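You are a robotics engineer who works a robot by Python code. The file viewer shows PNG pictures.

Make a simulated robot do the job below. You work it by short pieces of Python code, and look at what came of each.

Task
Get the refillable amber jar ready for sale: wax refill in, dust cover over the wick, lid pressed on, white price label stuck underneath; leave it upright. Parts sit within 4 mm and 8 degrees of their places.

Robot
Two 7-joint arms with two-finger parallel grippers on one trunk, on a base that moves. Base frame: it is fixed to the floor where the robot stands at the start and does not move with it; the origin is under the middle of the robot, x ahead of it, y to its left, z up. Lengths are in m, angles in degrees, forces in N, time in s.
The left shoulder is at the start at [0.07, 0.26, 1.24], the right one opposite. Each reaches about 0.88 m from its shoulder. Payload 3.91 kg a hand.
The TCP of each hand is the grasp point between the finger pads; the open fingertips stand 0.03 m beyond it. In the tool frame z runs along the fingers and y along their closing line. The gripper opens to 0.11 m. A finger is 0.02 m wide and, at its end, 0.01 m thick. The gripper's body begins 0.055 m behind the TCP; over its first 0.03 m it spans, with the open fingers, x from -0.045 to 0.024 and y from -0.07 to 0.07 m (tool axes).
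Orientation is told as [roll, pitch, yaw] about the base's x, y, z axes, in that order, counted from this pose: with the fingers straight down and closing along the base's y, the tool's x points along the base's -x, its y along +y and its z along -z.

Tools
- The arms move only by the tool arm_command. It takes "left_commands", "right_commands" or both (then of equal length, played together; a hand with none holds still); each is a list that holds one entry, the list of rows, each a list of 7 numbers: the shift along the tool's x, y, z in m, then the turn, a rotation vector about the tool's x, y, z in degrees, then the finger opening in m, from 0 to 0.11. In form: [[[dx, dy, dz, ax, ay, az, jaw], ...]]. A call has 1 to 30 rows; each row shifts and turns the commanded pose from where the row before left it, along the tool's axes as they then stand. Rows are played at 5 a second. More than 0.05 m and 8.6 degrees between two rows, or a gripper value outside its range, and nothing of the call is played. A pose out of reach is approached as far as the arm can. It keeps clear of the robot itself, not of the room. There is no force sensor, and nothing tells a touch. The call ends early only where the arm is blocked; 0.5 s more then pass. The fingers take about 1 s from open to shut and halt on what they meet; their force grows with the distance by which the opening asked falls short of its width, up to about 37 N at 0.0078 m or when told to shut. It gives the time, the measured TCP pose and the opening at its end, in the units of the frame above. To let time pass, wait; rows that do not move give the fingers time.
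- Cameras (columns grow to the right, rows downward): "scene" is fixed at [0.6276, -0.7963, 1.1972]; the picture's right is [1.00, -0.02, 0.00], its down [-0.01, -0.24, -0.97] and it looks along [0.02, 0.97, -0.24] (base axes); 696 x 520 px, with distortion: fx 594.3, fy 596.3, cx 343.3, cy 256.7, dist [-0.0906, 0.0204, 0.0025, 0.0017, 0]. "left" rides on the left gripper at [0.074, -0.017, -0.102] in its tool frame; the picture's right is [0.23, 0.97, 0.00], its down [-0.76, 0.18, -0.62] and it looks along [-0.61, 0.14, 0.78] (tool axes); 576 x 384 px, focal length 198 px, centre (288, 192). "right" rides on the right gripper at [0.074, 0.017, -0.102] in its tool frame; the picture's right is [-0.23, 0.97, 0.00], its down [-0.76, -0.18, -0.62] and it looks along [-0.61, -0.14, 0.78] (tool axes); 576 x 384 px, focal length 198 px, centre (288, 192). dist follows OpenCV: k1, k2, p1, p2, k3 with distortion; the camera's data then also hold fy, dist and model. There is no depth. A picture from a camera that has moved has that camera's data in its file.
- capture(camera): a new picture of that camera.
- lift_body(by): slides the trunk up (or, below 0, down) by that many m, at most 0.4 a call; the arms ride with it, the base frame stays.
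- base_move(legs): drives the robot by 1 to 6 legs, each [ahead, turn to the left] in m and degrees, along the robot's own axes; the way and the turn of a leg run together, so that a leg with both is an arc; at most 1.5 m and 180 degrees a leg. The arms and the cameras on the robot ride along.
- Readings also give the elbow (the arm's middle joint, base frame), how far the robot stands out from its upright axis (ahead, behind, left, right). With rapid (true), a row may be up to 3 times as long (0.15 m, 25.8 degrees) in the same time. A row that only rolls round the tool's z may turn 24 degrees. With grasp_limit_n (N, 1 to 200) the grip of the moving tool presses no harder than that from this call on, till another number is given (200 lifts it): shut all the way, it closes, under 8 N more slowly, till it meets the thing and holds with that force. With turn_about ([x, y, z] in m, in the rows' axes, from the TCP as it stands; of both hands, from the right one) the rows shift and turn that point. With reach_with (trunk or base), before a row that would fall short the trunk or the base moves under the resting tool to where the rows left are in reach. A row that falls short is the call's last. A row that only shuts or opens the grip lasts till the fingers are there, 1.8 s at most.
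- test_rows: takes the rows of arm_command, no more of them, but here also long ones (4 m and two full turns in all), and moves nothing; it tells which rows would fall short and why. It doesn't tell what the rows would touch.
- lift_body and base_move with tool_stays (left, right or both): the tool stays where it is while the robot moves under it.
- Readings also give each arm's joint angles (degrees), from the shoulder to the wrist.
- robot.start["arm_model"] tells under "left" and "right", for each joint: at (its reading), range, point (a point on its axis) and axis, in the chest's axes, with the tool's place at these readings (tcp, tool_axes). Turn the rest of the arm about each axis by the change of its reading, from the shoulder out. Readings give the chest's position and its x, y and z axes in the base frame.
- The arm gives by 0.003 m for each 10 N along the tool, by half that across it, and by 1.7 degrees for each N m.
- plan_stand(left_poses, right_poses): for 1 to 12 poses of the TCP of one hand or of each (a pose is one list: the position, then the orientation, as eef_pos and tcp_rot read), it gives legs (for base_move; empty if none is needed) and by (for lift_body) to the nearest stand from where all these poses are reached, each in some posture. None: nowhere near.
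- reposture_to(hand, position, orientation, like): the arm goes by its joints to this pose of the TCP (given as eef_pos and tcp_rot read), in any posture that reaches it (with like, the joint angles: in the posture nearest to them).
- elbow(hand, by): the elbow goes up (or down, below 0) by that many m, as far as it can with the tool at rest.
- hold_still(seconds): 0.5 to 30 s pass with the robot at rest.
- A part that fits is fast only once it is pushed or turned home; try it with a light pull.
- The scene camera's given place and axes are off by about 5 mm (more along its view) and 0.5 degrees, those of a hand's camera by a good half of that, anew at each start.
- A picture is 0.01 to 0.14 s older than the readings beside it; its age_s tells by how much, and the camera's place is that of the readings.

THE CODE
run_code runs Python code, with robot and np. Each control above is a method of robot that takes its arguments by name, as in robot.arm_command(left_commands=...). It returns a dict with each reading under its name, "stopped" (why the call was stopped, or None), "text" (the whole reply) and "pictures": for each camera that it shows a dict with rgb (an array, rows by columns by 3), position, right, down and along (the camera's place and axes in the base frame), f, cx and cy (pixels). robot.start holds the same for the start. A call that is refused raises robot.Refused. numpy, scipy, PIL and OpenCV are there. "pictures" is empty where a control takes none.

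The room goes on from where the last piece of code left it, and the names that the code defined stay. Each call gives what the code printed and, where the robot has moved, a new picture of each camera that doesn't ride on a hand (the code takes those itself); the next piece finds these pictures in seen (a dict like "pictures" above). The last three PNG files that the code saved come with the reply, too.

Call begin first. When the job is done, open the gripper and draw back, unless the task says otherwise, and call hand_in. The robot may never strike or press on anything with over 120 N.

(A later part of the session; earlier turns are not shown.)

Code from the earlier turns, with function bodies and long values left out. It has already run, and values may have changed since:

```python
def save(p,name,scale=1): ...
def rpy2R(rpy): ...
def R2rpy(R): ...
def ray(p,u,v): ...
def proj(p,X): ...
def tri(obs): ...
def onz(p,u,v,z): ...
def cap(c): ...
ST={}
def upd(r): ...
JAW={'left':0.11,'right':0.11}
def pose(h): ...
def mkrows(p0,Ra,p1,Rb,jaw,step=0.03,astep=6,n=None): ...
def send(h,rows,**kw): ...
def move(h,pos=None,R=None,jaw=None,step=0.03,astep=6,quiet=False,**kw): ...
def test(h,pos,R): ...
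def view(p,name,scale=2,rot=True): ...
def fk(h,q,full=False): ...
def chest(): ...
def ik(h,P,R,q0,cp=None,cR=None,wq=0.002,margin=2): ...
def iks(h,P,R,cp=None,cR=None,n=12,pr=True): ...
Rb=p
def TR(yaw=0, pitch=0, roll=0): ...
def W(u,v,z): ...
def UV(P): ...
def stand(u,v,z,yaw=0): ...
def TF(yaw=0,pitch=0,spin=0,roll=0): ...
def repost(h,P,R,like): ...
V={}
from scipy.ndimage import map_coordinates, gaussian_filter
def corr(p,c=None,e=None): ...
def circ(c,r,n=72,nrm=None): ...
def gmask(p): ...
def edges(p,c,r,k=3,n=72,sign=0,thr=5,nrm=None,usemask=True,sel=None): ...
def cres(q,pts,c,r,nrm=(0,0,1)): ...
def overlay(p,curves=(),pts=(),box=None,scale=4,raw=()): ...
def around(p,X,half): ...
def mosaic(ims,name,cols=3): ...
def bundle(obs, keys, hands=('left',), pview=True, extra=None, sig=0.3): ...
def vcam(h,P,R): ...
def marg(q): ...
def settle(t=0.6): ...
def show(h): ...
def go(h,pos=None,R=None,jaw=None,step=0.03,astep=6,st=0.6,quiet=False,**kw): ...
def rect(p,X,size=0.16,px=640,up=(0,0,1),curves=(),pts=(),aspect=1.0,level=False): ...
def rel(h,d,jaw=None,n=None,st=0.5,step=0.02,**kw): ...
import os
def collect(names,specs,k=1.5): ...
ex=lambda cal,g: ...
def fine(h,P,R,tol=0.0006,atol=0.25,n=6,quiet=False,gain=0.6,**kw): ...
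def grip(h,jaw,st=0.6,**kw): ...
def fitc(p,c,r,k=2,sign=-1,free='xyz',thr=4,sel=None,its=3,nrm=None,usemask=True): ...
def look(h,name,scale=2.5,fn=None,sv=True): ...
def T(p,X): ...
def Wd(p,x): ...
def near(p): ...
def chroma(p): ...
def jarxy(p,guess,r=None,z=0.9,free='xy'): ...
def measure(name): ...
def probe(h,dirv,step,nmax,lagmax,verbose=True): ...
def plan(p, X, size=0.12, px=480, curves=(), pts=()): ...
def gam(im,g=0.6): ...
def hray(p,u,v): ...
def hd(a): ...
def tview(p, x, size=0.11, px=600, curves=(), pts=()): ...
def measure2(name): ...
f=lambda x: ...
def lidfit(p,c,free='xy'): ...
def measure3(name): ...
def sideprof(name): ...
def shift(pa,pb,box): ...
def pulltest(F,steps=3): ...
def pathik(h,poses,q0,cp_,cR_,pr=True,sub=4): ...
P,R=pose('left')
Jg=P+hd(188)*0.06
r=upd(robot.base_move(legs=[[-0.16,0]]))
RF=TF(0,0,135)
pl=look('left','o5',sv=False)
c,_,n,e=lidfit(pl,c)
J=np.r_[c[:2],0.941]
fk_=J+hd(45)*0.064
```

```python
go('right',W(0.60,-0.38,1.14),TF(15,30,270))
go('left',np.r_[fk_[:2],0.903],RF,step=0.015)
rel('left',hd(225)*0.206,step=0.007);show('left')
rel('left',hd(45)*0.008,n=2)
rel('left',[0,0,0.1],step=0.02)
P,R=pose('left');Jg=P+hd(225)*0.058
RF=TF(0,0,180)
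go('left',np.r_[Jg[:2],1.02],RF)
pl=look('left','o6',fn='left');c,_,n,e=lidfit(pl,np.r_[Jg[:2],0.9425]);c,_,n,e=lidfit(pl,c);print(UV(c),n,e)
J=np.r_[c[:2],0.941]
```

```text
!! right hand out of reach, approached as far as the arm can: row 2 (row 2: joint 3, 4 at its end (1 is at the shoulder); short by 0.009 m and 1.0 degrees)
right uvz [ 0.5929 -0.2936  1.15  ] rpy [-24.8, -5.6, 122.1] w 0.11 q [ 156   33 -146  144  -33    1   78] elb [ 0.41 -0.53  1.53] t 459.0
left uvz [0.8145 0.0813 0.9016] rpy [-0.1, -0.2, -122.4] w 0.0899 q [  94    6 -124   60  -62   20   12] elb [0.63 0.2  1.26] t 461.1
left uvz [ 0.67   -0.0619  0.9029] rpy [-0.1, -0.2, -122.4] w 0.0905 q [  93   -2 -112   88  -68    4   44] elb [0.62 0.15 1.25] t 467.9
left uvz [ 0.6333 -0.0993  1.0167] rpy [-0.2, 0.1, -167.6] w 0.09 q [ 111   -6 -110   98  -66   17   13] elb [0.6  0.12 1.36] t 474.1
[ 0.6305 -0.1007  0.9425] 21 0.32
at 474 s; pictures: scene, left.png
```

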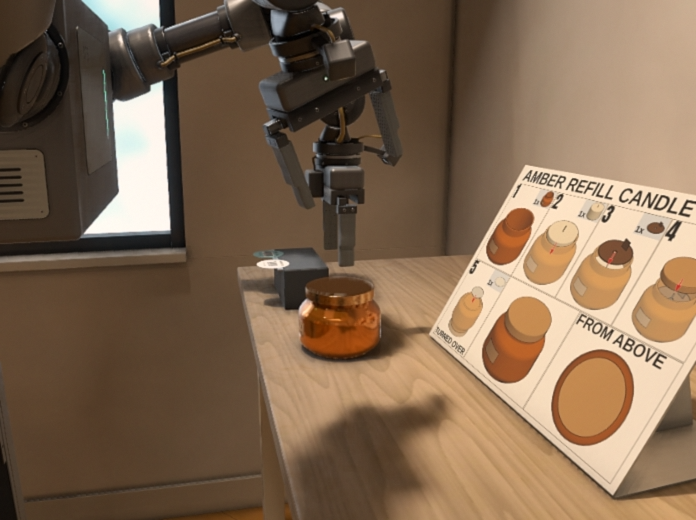

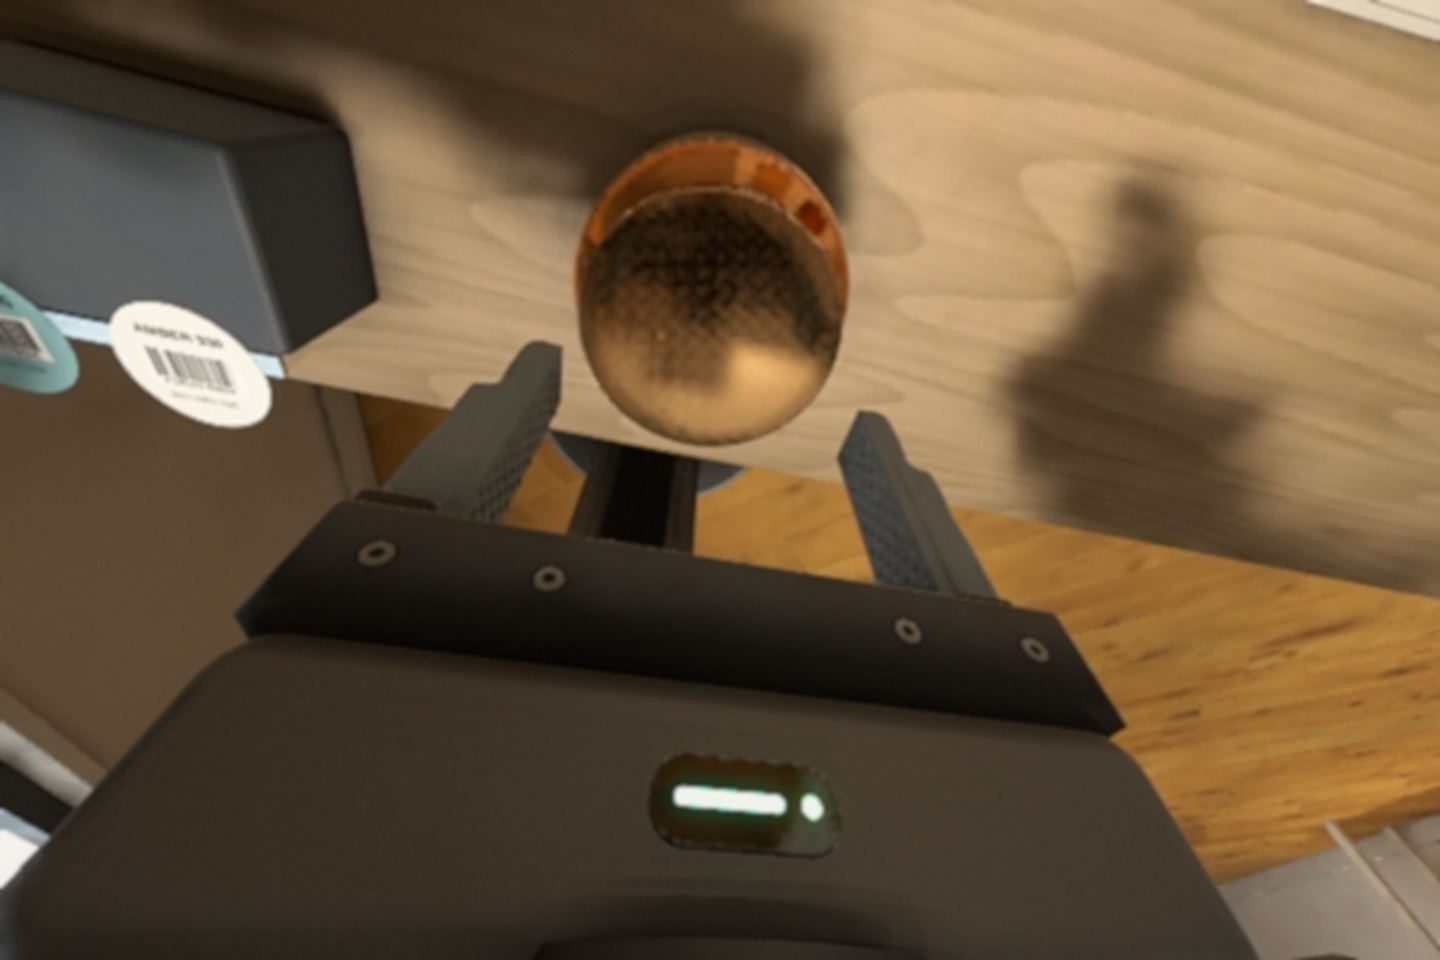

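```python
def lidfind(p,g,z=0.9425):
    c=np.r_[g[:2],z]
    c,_,n,e=fitc(p,c,0.0502,k=6,sign=0,free='xy',sel=lambda uv,N:N[1]>-0.2,thr=4,its=2)
    c,_,n,e=lidfit(p,c);return c,n,e
c,n,e=lidfind(pl,W(0.635,-0.098,0));print(UV(c),n,e);J=np.r_[c[:2],0.941]
def edgeline(p,u0,vs,z=0.85,k=4):
    q=corr(p);im=p['rgb'].astype(float);out=[];m=gmask(p)
    for v in vs:
        us=u0+np.arange(-0.012,0.012,0.0002)
        uv=proj(q,np.array([W(u,v,z) for u in us]))
        if uv.min()<2 or uv[:,0].max()>573 or uv[:,1].max()>381 or not m[uv[:,1].astype(int),uv[:,0].astype(int)].all(): continue
        pr=np.stack([map_coordinates(im[:,:,ch],[uv[:,1]-.5,uv[:,0]-.5],order=1) for ch in range(3)],1)
        g=np.linalg.norm(np.gradient(gaussian_filter(pr,(3,0)),axis=0),axis=1)
        out.append((round(v,3),round(us[np.argmax(g)],4)))
    return out
print(edgeline(pl,0.5155,np.arange(-0.6,0.2,0.04)))
g=W(0.562,0.114,0.926)
for z in [0.924,0.926,0.928]:
    lc,lr,n,e=fitc(pl,np.r_[g[:2],z],0.028,k=5,sign=-1,free='xyr',its=4);print(UV(lc),lr,n,e)
mosaic([plan(pl,lc,0.1,600,curves=[circ(lc,lr)]),gam(plan(pl,c,0.16,600,curves=[circ(c,0.0502)]))],'m.png',2)
```

```text
[ 0.6369 -0.098   0.9425] 71 0.12
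[(np.float64(-0.6), np.float64(0.5167)), (np.float64(-0.56), np.float64(0.5165)), (np.float64(-0.52), np.float64(0.5163)), (np.float64(-0.48), np.float64(0.5163)), (np.float64(-0.44), np.float64(0.5167)), (np.float64(-0.4), np.float64(0.5161)), (np.float64(-0.2), np.float64(0.5157)), (np.float64(-0.16), np.float64(0.5173)), (np.float64(-0.12), np.float64(0.5253)), (np.float64(-0.08), np.float64(0.5153)), (np.float64(-0.04), np.float64(0.5157)), (np.float64(0.12), np.float64(0.5157)), (np.float64(0.16), np.float64(0.5263))]
[0.5627 0.1187 0.924 ] 0.029652644915686352 118 0.13
[0.5642 0.1167 0.926 ] 0.029356491794219695 118 0.13
[0.5656 0.1147 0.928 ] 0.029060338638001604 118 0.13
at 474 s; pictures: m.png
```

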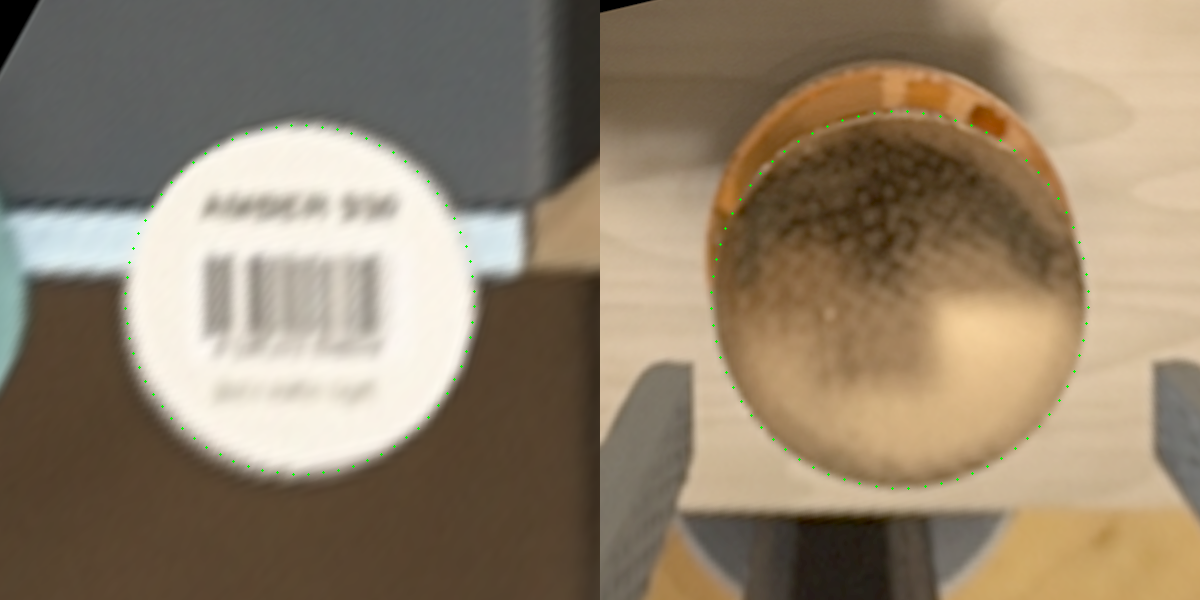

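```python
fk_=J+hd(0)*0.064
go('left',np.r_[fk_[:2],0.99],RF)
go('left',np.r_[fk_[:2],0.903],RF,step=0.015)
P=pose('left')[0];rel('left',hd(180)*(UV(P)[0]-0.612),step=0.006);show('left')
save(seen['scene'],'tmp.png');os.remove('tmp.png')
P=pose('left')[0];rel('left',hd(180)*(UV(P)[0]-0.5915),step=0.003);show('left')
rel('left',hd(0)*0.008,n=2)
rel('left',[0,0,0.1],step=0.02)
go('left',W(0.55,-0.098,1.0),RF)
pl=look('left','o7',fn='left');c,n,e=lidfind(pl,W(0.541,-0.098,0));print(UV(c),n,e)
J=np.r_[c[:2],0.941]
print([(float(a),float(b)) for a,b in edgeline(pl,0.5155,np.arange(-0.4,0.2,0.03))])
```

```text
left uvz [ 0.6985 -0.0974  0.9907] rpy [0.2, -0.1, -168.2] w 0.09 q [ 107   -8 -116   82  -64   20    0] elb [0.61 0.12 1.34] t 475.7
left uvz [ 0.7015 -0.0991  0.9041] rpy [0.3, 0.2, -167.5] w 0.09 q [  99  -10 -122   77  -58   15   -1] elb [0.62 0.1  1.28] t 478.0
left uvz [ 0.6125 -0.0993  0.9039] rpy [0.3, 0.2, -167.4] w 0.0905 q [  98   -8 -117   98  -61    4   14] elb [0.62 0.11 1.28] t 482.0
left uvz [ 0.5923 -0.0997  0.9052] rpy [0.3, 0.2, -167.4] w 0.0907 q [  98   -8 -116  102  -62    3   18] elb [0.62 0.11 1.28] t 484.4
left uvz [ 0.5481 -0.0956  0.9995] rpy [-0.4, 0.0, -167.4] w 0.0903 q [ 109   -7 -106  114  -66   10   30] elb [0.6  0.12 1.35] t 489.2
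[ 0.5425 -0.0978  0.9425] 70 0.25
[(-0.4, 0.5137), (-0.37, 0.5129), (-0.34, 0.5129), (-0.31, 0.5133), (-0.28, 0.5139), (-0.25, 0.5143), (-0.19, 0.5139), (-0.16, 0.5135), (-0.13, 0.5247), (-0.1, 0.5223), (-0.07, 0.5107), (-0.04, 0.5117), (-0.01, 0.5131), (0.02, 0.5135), (0.05, 0.5137), (0.08, 0.5131), (0.11, 0.5131), (0.14, 0.5135), (0.17, 0.5089), (0.2, 0.5265)]
at 489 s; pictures: scene, left.png
```

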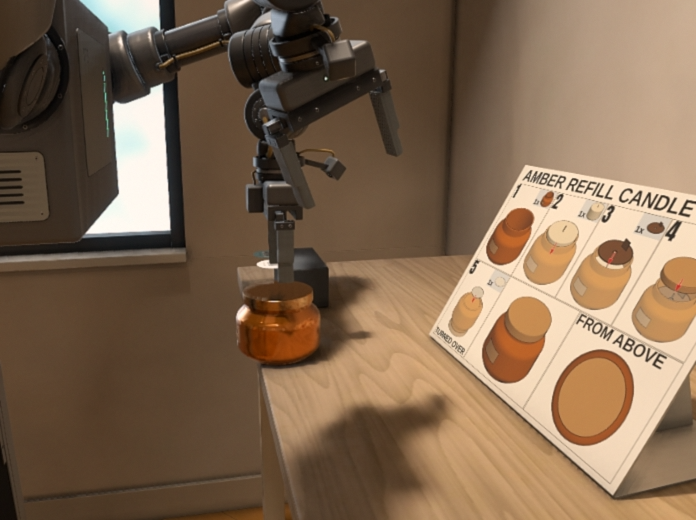

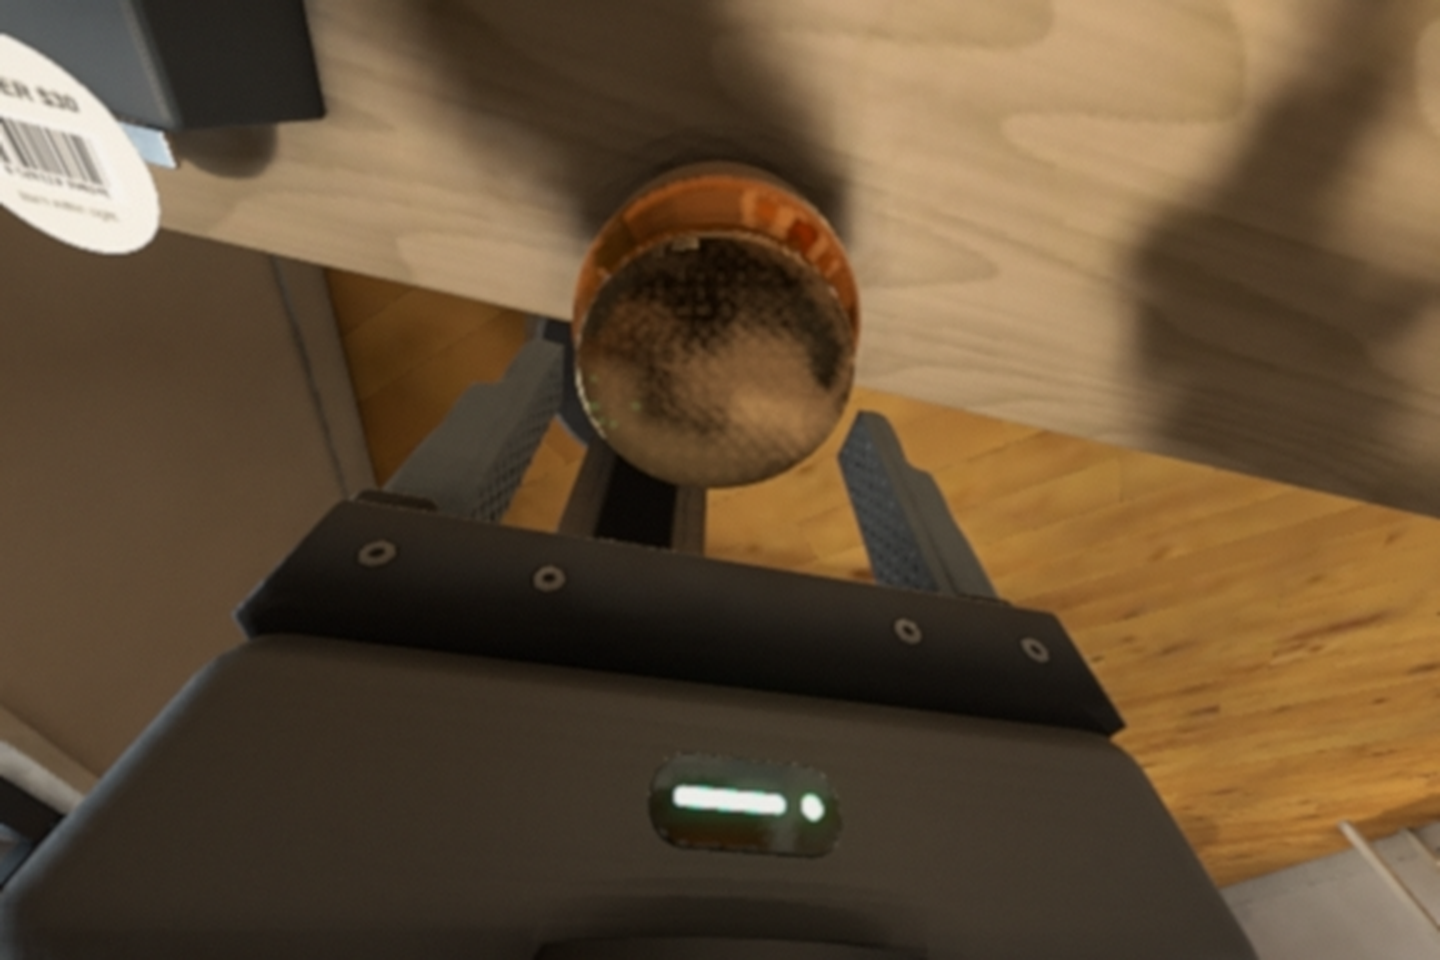

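```python
EDGE=0.5138
go('left',W(0.606,-0.098,0.99),RF)
go('left',W(0.606,-0.098,0.903),RF,step=0.015)
P=pose('left')[0];rel('left',hd(180)*(UV(P)[0]-0.5868),step=0.003);show('left')
rel('left',hd(0)*0.008,n=2)
rel('left',[0,0,0.1],step=0.02)
go('left',W(0.53,-0.098,1.0),RF)
pl=look('left','o8',sv=False);c,n,e=lidfind(pl,W(0.537,-0.098,0));print(UV(c),n,e)
J=np.r_[c[:2],0.941]
print([(float(a),float(b)) for a,b in edgeline(pl,0.5145,np.arange(-0.3,0.13,0.03))])
def flippath(yaw,s0,pm=30,vj=-0.098):
    a=W(0.5365,vj,0.897);d=hd(yaw);g=a-d*0.057
    m=g+hd(0)*0.08+[0,0,0.125]
    return [(g-d*0.07,TF(yaw,90,s0)),(g,TF(yaw,90,s0)),(g+hd(0)*0.04+[0,0,0.07],TF(yaw,90,s0)),(m,TF(yaw,pm,s0)),(m,TF(yaw,pm,0)),(m,TF(yaw,pm,-s0)),(g+hd(0)*0.04+[0,0,0.07],TF(yaw,90,-s0)),(g,TF(yaw,90,-s0)),(g-d*0.07,TF(yaw,90,-s0))]
for bu in [-0.1,-0.02]:
  for bv in [-0.075,0.05]:
    for z in [1.24,1.33,1.41]:
      print(bu,bv,z,[round(pathik('right',flippath(yaw,90),[0,10,-20,90,0,0,90],*stand(bu,bv,z),pr=False,sub=2),1) for yaw in (0,15)])
```

```text
left uvz [ 0.6066 -0.1003  0.9905] rpy [0.1, 0.1, -168.3] w 0.0903 q [ 108   -6 -110  103  -65   13   18] elb [0.6  0.12 1.35] t 490.7
left uvz [ 0.6064 -0.0973  0.901 ] rpy [-0.1, 0.1, -167.7] w 0.0903 q [  98   -8 -117   98  -61    4   15] elb [0.62 0.11 1.28] t 493.0
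left uvz [ 0.5873 -0.0989  0.9022] rpy [-0.1, 0.1, -167.6] w 0.0905 q [  98   -8 -116  102  -62    2   19] elb [0.62 0.11 1.28] t 495.3
left uvz [ 0.5311 -0.0992  0.9997] rpy [-0.1, 0.1, -167.7] w 0.0901 q [ 109   -8 -104  117  -67    9   34] elb [0.6  0.11 1.35] t 500.2
[ 0.5386 -0.0972  0.9425] 73 0.17
[(-0.3, 0.5145), (-0.27, 0.5141), (-0.24, 0.5153), (-0.21, 0.5155), (-0.18, 0.5233), (-0.15, 0.5149), (-0.12, 0.5135), (-0.09, 0.5109), (-0.06, 0.5161), (-0.03, 0.5125), (-0.0, 0.5141), (0.03, 0.5141), (0.06, 0.5141), (0.09, 0.5139), (0.12, 0.5139)]
-0.1 -0.075 1.24 [np.float64(-12.1), np.float64(10.6)]
-0.1 -0.075 1.33 [np.float64(2.0), np.float64(12.3)]
-0.1 -0.075 1.41 [np.float64(6.7), np.float64(14.1)]
-0.1 0.05 1.24 [np.float64(5.6), np.float64(6.2)]
-0.1 0.05 1.33 [np.float64(18.3), np.float64(14.2)]
-0.1 0.05 1.41 [np.float64(20.4), np.float64(16.4)]
-0.02 -0.075 1.24 [np.float64(-63.8), np.float64(-4.6)]
-0.02 -0.075 1.33 [np.float64(-42.3), np.float64(13.4)]
-0.02 -0.075 1.41 [np.float64(-10.4), np.float64(18.0)]
-0.02 0.05 1.24 [np.float64(-111.9), np.float64(-18.0)]
-0.02 0.05 1.33 [np.float64(9.3), np.float64(10.5)]
-0.02 0.05 1.41 [np.float64(23.1), np.float64(15.0)]
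at 500 s; pictures: scene
```

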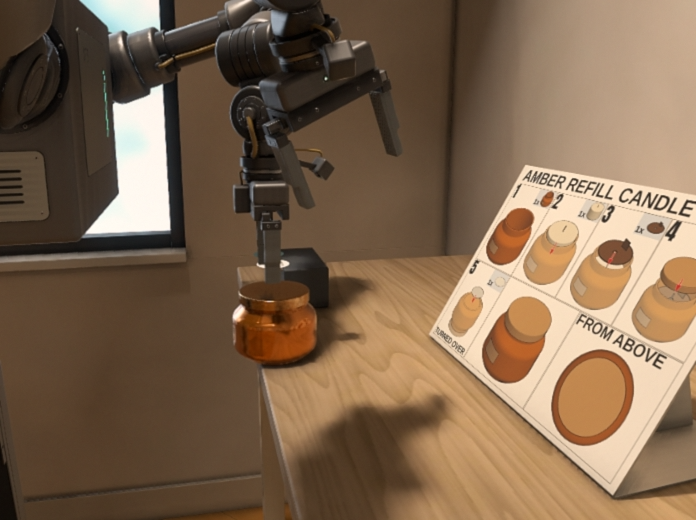

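```python
go('left',W(0.58,0.12,1.03),TF(0,0,170))
r=upd(robot.lift_body(by=1.40-ST['chest position'][2]));print(r['stopped'],ST['chest position'],ST['trunk travel left (down, up)'])
def drive_to(u,v,yaw=0,reverse=True):
    x,y,hh=ST['robot x, y, heading'];t=W(u,v,0);d=t[:2]-[x,y];dist=np.linalg.norm(d)
    a=np.degrees(np.arctan2(d[1],d[0]))
    if reverse: a=(a+360)%360-180;dist=-dist
    legs=[[0,float(a-hh)],[float(dist),0],[0,float(12.3+yaw-a)]];print(legs)
    r=upd(robot.base_move(legs=legs));print(r['stopped'],UV(np.array(ST['chest position'])),ST['robot x, y, heading'],ST['stands out'])
drive_to(-0.03,0.05)
show('left');show('right')
print(pathik('right',flippath(0,90),[0,10,-20,90,0,0,90],*chest()))
```

```text
left uvz [0.5774 0.1211 1.029 ] rpy [0.1, -0.1, -157.5] w 0.0901 q [ 114   29 -111  133  -69    9   22] elb [0.56 0.35 1.37] t 502.8
None [0.1922, -0.0329, 1.399] [-0.909, 0.031]
[[0, -31.425204582090693], [-0.24414410307175988, 0], [0, 30.625204582090692]]
None [-0.0351  0.0588  1.3992] [-0.0478, 0.0477, 12.2] [0.497, 0.284, 0.49, 0.531]
left uvz [0.3636 0.2496 1.1881] rpy [0.2, -0.5, -158.5] w 0.0901 q [ 115   29 -112  133  -68   10   22] elb [0.35 0.47 1.53] t 510.8
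right uvz [ 0.3761 -0.1674  1.3084] rpy [-24.8, -5.6, 121.4] w 0.11 q [ 156   33 -146  144  -33    2   78] elb [ 0.19 -0.4   1.69] t 510.8
    [ 0.41 -0.1   0.9 ] [-13.   5. -34.  84.  36.  17.  99.] 28 elb [-0.02 -0.22  1.02]
    [ 0.48 -0.1   0.9 ] [ -3.   4. -35.  76.  36.  14. 102.] 27 elb [ 0.04 -0.21  1.02]
    [ 0.52 -0.1   0.97] [  1.   7. -38.  87.  37.   1.  99.] 30 elb [ 0.07 -0.23  1.02]
    [ 0.56 -0.1   1.02] [ 25.   5. -32.  99.  37. -92.  86.] 23 elb [ 0.22 -0.22  1.07]
    [ 0.56 -0.1   1.02] [ 23.   4. -24. 100.  10. -92.  15.] 23 elb [ 0.21 -0.21  1.06]
    [ 0.56 -0.1   1.02] [ 22.   3. -20. 100.  -4. -92. -66.] 23 elb [ 0.2  -0.21  1.06]
    [ 0.52 -0.1   0.97] [  5.  12. -48.  86.  46.  -3. -76.] 35 elb [ 0.09 -0.26  1.03]
    [ 0.48 -0.1   0.9 ] [  1.   8. -46.  74.  46.  10. -71.] 31 elb [ 0.06 -0.23  1.02]
    [ 0.41 -0.1   0.9 ] [ -9.   9. -45.  83.  47.  14. -75.] 32 elb [-0.   -0.24  1.02]
22.660828276996583
at 511 s; pictures: scene
```

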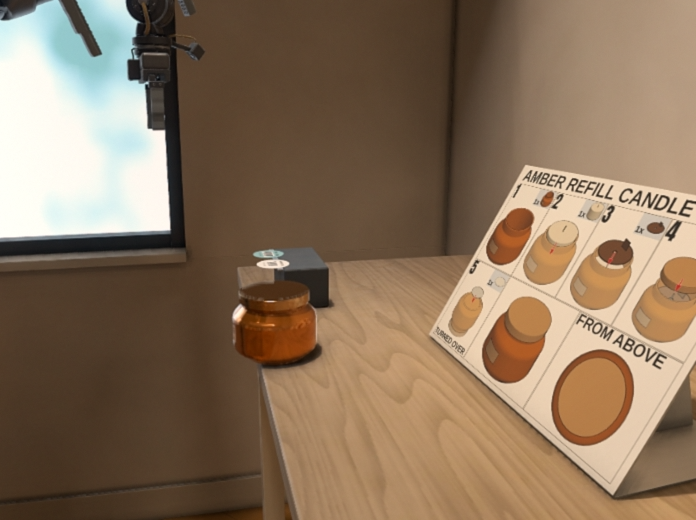

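```python
o=iks('right',W(0.48,-0.2,1.15),TF(0,75,90))
q,e=ik('right',W(0.48,-0.2,1.15),TF(0,75,90),[20,5,-30,110,35,-50,95]);print(q,e)
try: repost('right',W(0.48,-0.2,1.15),TF(0,75,90),q)
except robot.Refused as ex: print('refused',ex)
```

```text
[ -2.  11. -14. 134.  20. -56.  88.] margin 10 elbow [ 0.11 -0.25  1.03]
   [  4.  24. -31. 134.  41. -56.  86.] margin 10 elbow [ 0.15 -0.31  1.05]
   [  81.   41. -112.  135.  -68.  -99.  -96.] margin 9 elbow [ 0.41 -0.35  1.34]
[  2.3625  21.5432 -27.6771 134.468   37.5624 -55.6793  86.0981] 4.581552158543628e-06
None
right uvz [ 0.4805 -0.2008  1.1503] rpy [75.0, -0.3, -77.8] w 0.11 q [  88   39 -123  135  -59 -100  -96] elb [ 0.34 -0.42  1.37] t 514.6
at 515 s; pictures: scene
```

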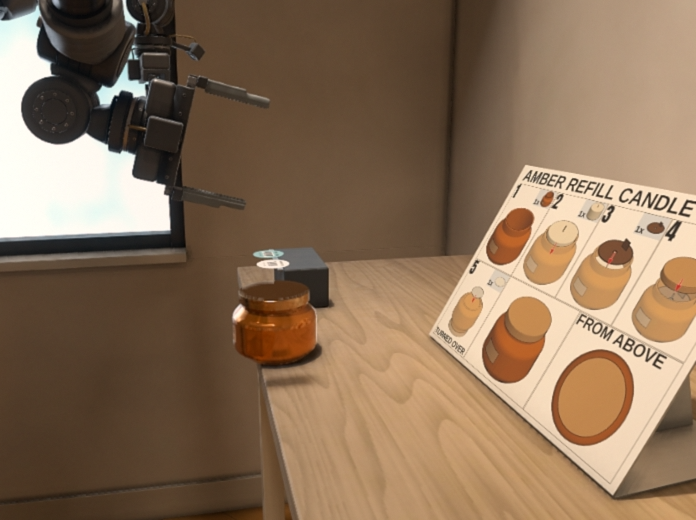

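```python
Pt=W(0.56,-0.2,1.12)
q,e=ik('right',Pt,TF(0,75,90),[20,10,-30,110,35,-50,95]);print(q,e)
try:
    r=repost('right',Pt,TF(0,75,90),q);print([l for l in r['text'].split('\n') if not l.startswith(('left_','right_','chest','clock'))])
except robot.Refused as ex: print('refused',ex)
```

```text
[  9.1917  19.3934 -22.4802 117.6612  19.7006 -49.2233 101.3583] 5.901317066933868e-09
None
right uvz [ 0.5603 -0.2004  1.1197] rpy [75.0, 0.0, -77.6] w 0.11 q [ 22  37 -51 117  39 -52 114] elb [ 0.17 -0.41  1.11] t 518.9
['trunk travel left (down, up): [-0.909, 0.031]', 'robot x, y, heading: [-0.0478, 0.0477, 12.2]', 'stands out: [0.642, 0.284, 0.49, 0.547]']
at 519 s; pictures: scene
```

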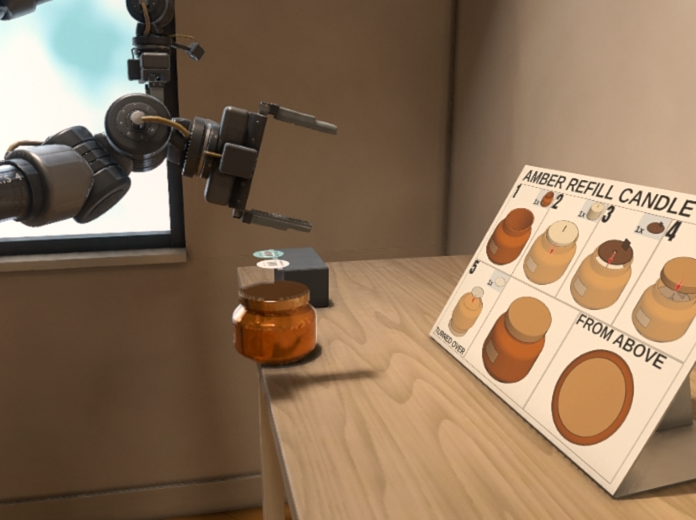

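```python
RH=TF(0,90,90)
go('right',W(0.42,-0.13,1.06),RH)
go('right',W(0.41,-0.097,0.897),RH,step=0.02);look('right','p1')
go('right',W(0.43,-0.097,0.80),RH,step=0.02);look('right','p2');
```

```text
right uvz [ 0.4191 -0.1301  1.0595] rpy [90.2, 0.0, -77.8] w 0.11 q [  0  25 -62 119  64 -14  89] elb [ 0.05 -0.34  1.05] t 521.2
right uvz [ 0.411  -0.097   0.8954] rpy [89.8, 0.1, -77.9] w 0.11 q [ -1  14 -61  79  62   6 113] elb [ 0.04 -0.27  1.03] t 524.1
right uvz [ 0.4301 -0.0961  0.8015] rpy [90.0, 0.1, -77.8] w 0.11 q [  4  -2 -50  36  60  28 132] elb [ 0.08 -0.17  1.02] t 526.2
at 526 s; pictures: scene, p1.png, p2.png
```

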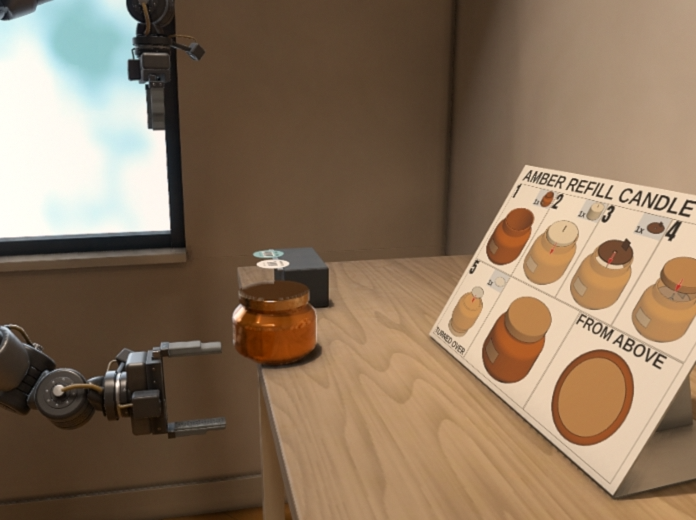

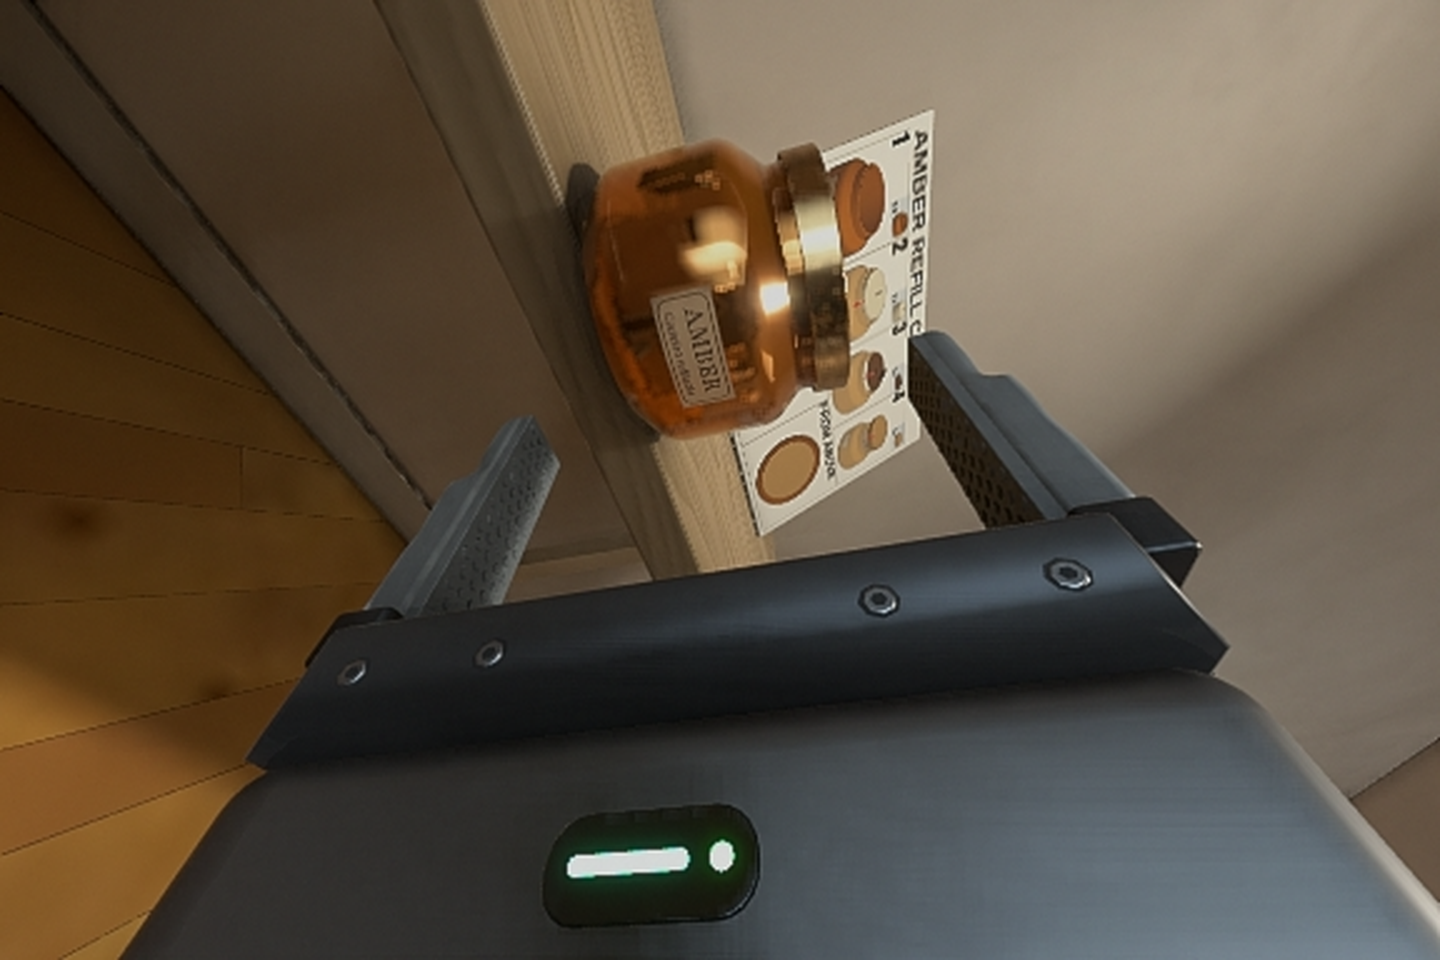

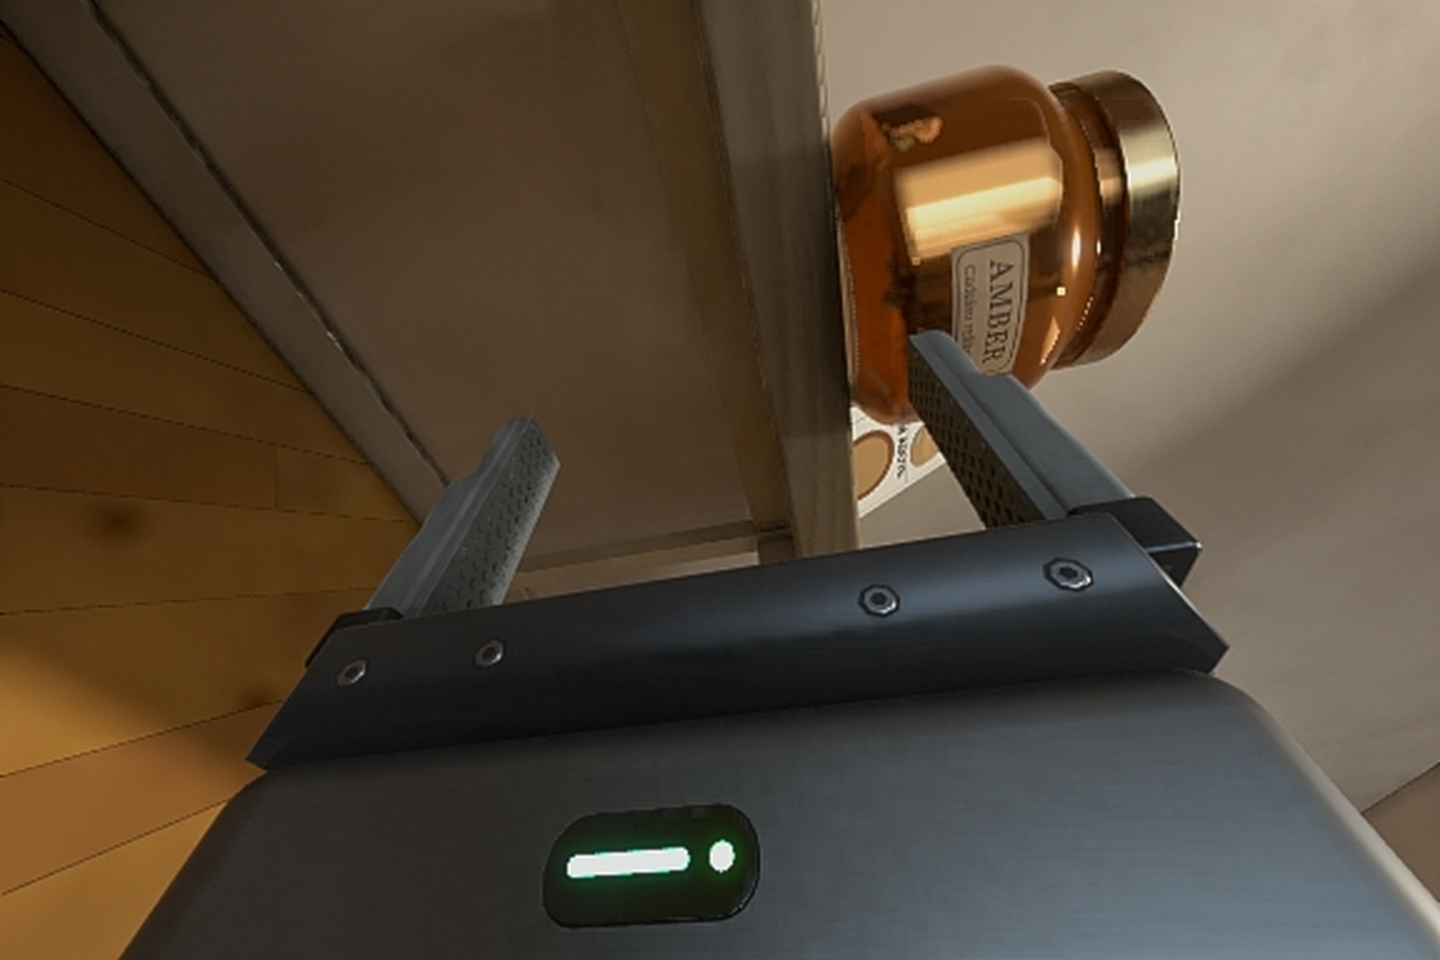

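```python
F=np.r_[J[:2],0.85]
el=np.array([W(EDGE,v,0.85) for v in np.arange(-0.2,0.02,0.004)])
sc=seen['scene'];sc['hand']='scene'
mosaic([gam(plan(V['p2'],F,0.14,640,curves=[circ(F,0.04),circ(F,0.05),el]),0.5),gam(rect(V['p1'],F+[0,0,0.047],0.15,640,level=True,curves=[circ(F,0.04),circ(F,0.05),el,circ(F+[0,0,0.0944],0.05)]),0.6),gam(rect(sc,F+[0,0,0.047],0.15,640,level=True))],'m.png',3)
```

```text
at 526 s; pictures: m.png
```

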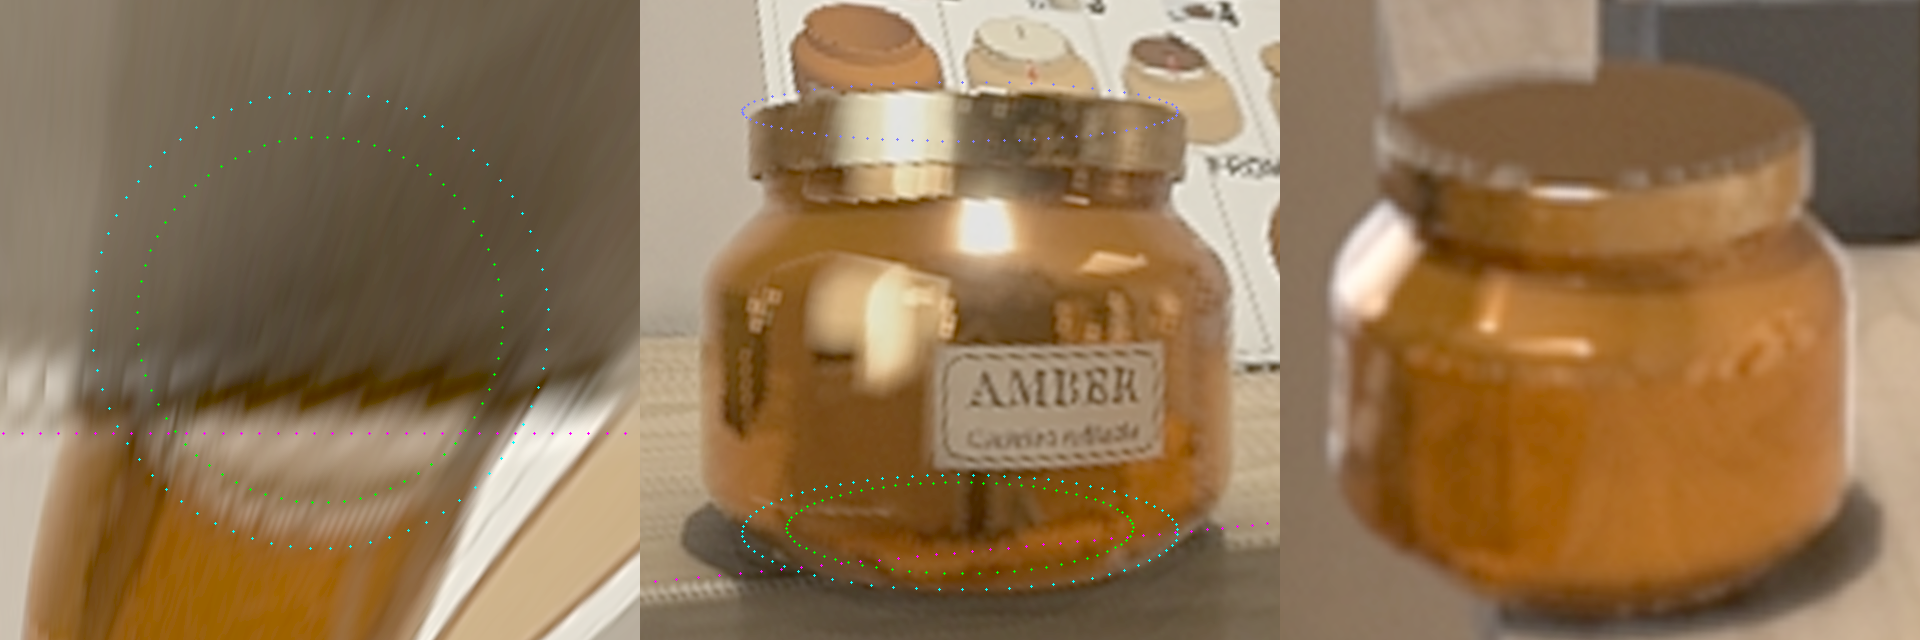

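```python
def scene():
    p=robot.capture(camera='scene')['pictures']['scene'];p['hand']='scene';return p
def crop(p,box,scale=4): return overlay(p,box=box,scale=scale)
go('right',W(0.42,-0.097,0.897),RH,step=0.02)
fine('right',W(0.445,-0.097,0.8975),RH,tol=0.001,n=3)
rel('right',hd(0)*(0.473-UV(pose('right')[0])[0]),step=0.005);show('right')
fine('right',W(0.4805,-0.097,0.8975),RH,tol=0.0012,n=3)
show('right')
sc=scene();pr=look('right','p3',fn='right')
mosaic([gam(crop(sc,(150,260,350,400),5),0.7)],'m.png',1)
def rowsfor(h,poses,step=0.02,astep=5,jaw=None):
    P,R=pose(h);rows=[]
    for P1,R1 in poses:
        rows+=mkrows(P,R,P1,R1,JAW[h] if jaw is None else jaw,step,astep);P,R=P1,R1
    return rows
G0=W(0.4805,-0.097,0.8975);UP=W(0.53,-0.10,0.975);MID=W(0.56,-0.10,1.025)
FL=[(UP,RH),(MID,TF(0,30,90)),(MID,TF(0,30,0)),(MID,TF(0,30,-90)),(UP,TF(0,90,-90)),(G0,TF(0,90,-90))]
rows=rowsfor('right',FL,0.1,15);print(len(rows));print(robot.test_rows(right_commands=[rows])['text'])
```

```text
right uvz [ 0.4177 -0.0975  0.8958] rpy [89.8, -0.4, -77.2] w 0.11 q [  0  14 -64  79  63   5 114] elb [ 0.05 -0.27  1.02] t 528.3
fine 2 err mm [ 0.3  0.3 -0.5] deg [-0.08 -0.12  0.1 ]
right uvz [ 0.4719 -0.0984  0.8981] rpy [90.1, -0.1, -77.6] w 0.11 q [  6  12 -61  72  59   3 118] elb [ 0.09 -0.26  1.03] t 534.3
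fine 2 err mm [1.3 0.2 0.1] deg [-0.08 -0.12  0.1 ]
right uvz [ 0.4818 -0.0971  0.8976] rpy [90.1, -0.1, -77.6] w 0.11 q [  7  12 -61  71  58   3 118] elb [ 0.1  -0.26  1.03] t 537.9
22
every row is in reach
at 538 s; pictures: scene, right.png, m.png
```

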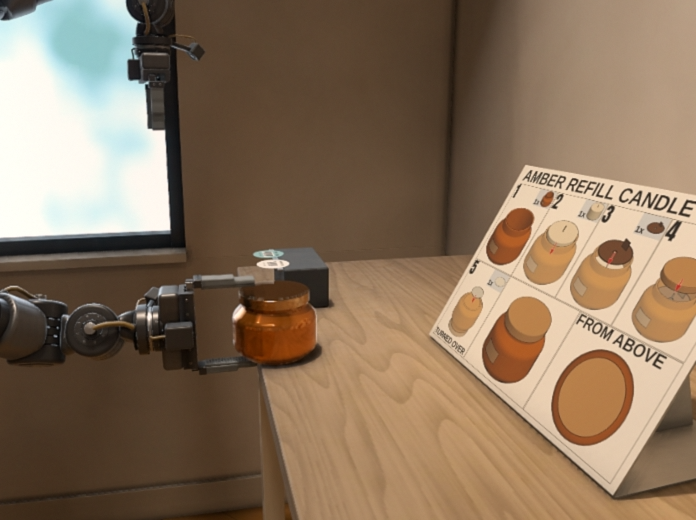

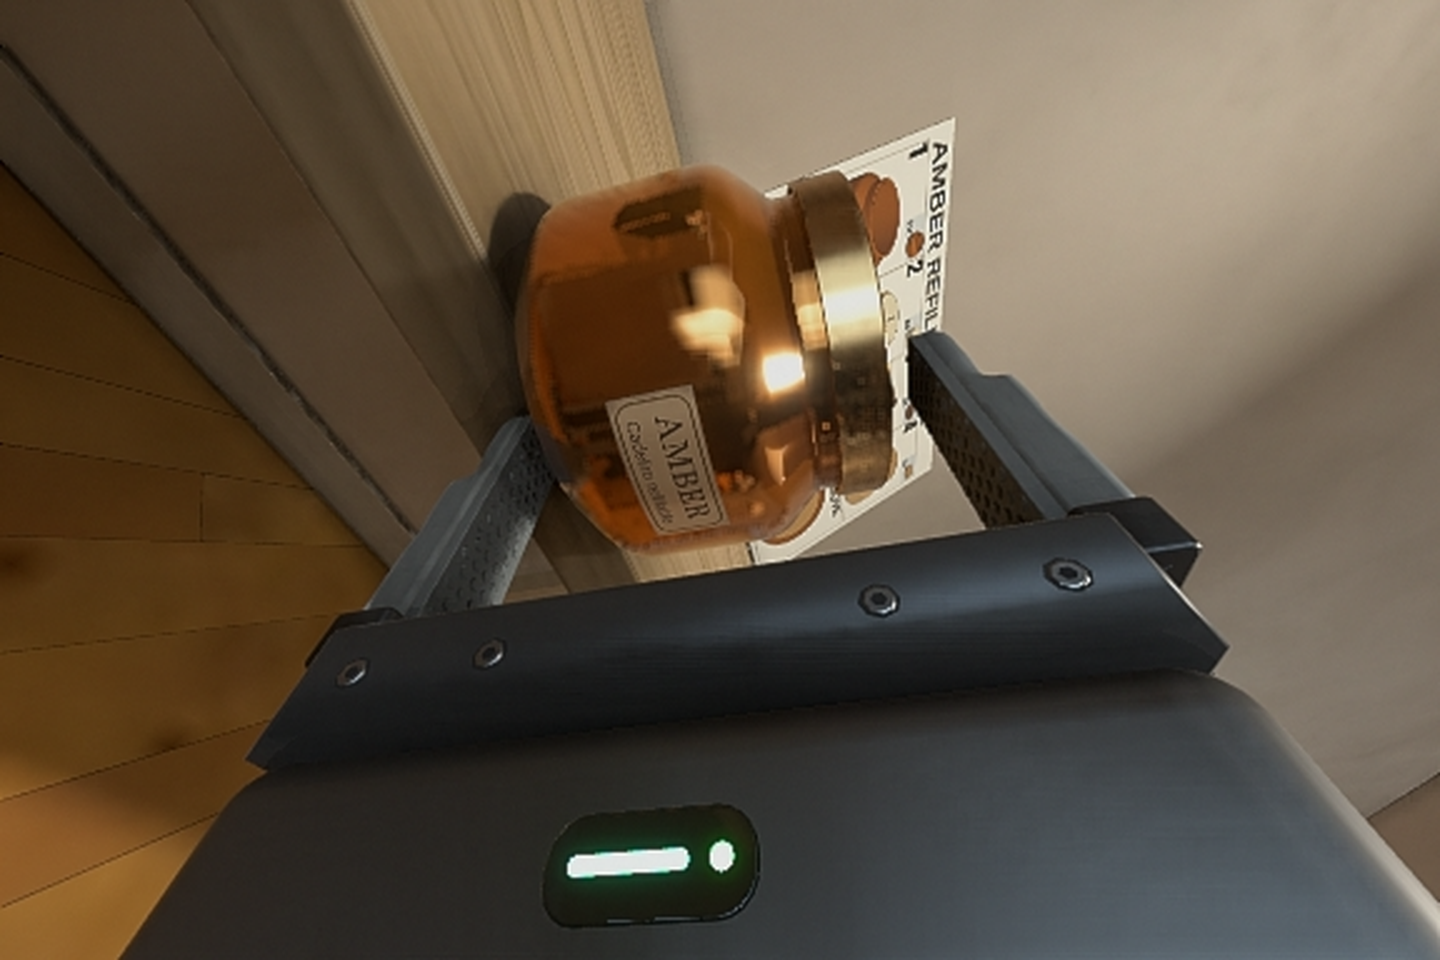

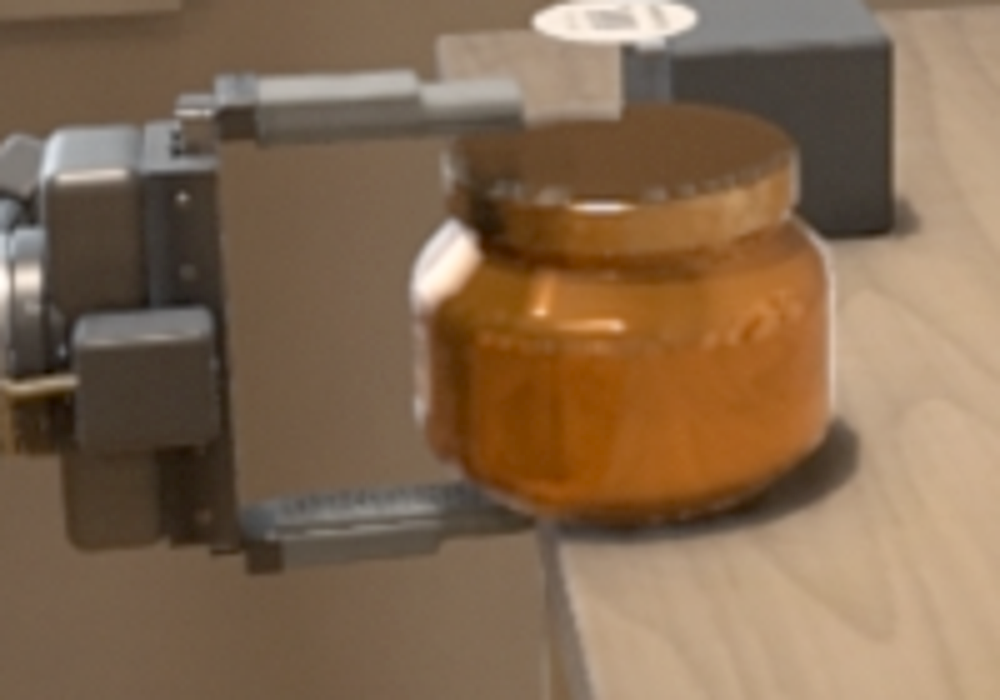

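```python
grip('right',0.101,st=0)
grip('right',0.0,grasp_limit_n=6)
grip('right',0.0,grasp_limit_n=200);show('right')
pa=look('right','q0',sv=False);sa=scene()
rel('right',[0,0,0.006],n=4,st=1.0);show('right')
pb=look('right','q1',sv=False);sb=scene()
print('label in hand px',shift(pa,pb,(240,152,292,215)))
rel('right',[0,0,0.008],n=3,st=3.0);show('right')
pc=look('right','q2',fn='right');sc=scene()
print('label in hand px',shift(pa,pc,(240,152,292,215)))
mosaic([gam(crop(x,(150,260,350,400),3),0.7) for x in(sa,sb,sc)],'m.png',3)
```

```text
width 0.1009
width 0.0937
width 0.0935
right uvz [ 0.4809 -0.0961  0.897 ] rpy [89.8, 0.2, -77.7] w 0.0935 q [  7  12 -61  71  58   3 118] elb [ 0.09 -0.25  1.03] t 545.8
right uvz [ 0.481  -0.0964  0.9023] rpy [89.1, 0.3, -77.6] w 0.0935 q [  7  12 -61  74  58   1 117] elb [ 0.09 -0.26  1.03] t 548.5
label in hand px [-0.01  0.01]
right uvz [ 0.4807 -0.097   0.911 ] rpy [89.1, 0.4, -77.6] w 0.0935 q [  7  13 -61  76  58   0 115] elb [ 0.09 -0.26  1.03] t 552.9
label in hand px [-0.02  0.01]
at 554 s; pictures: scene, right.png, m.png
```

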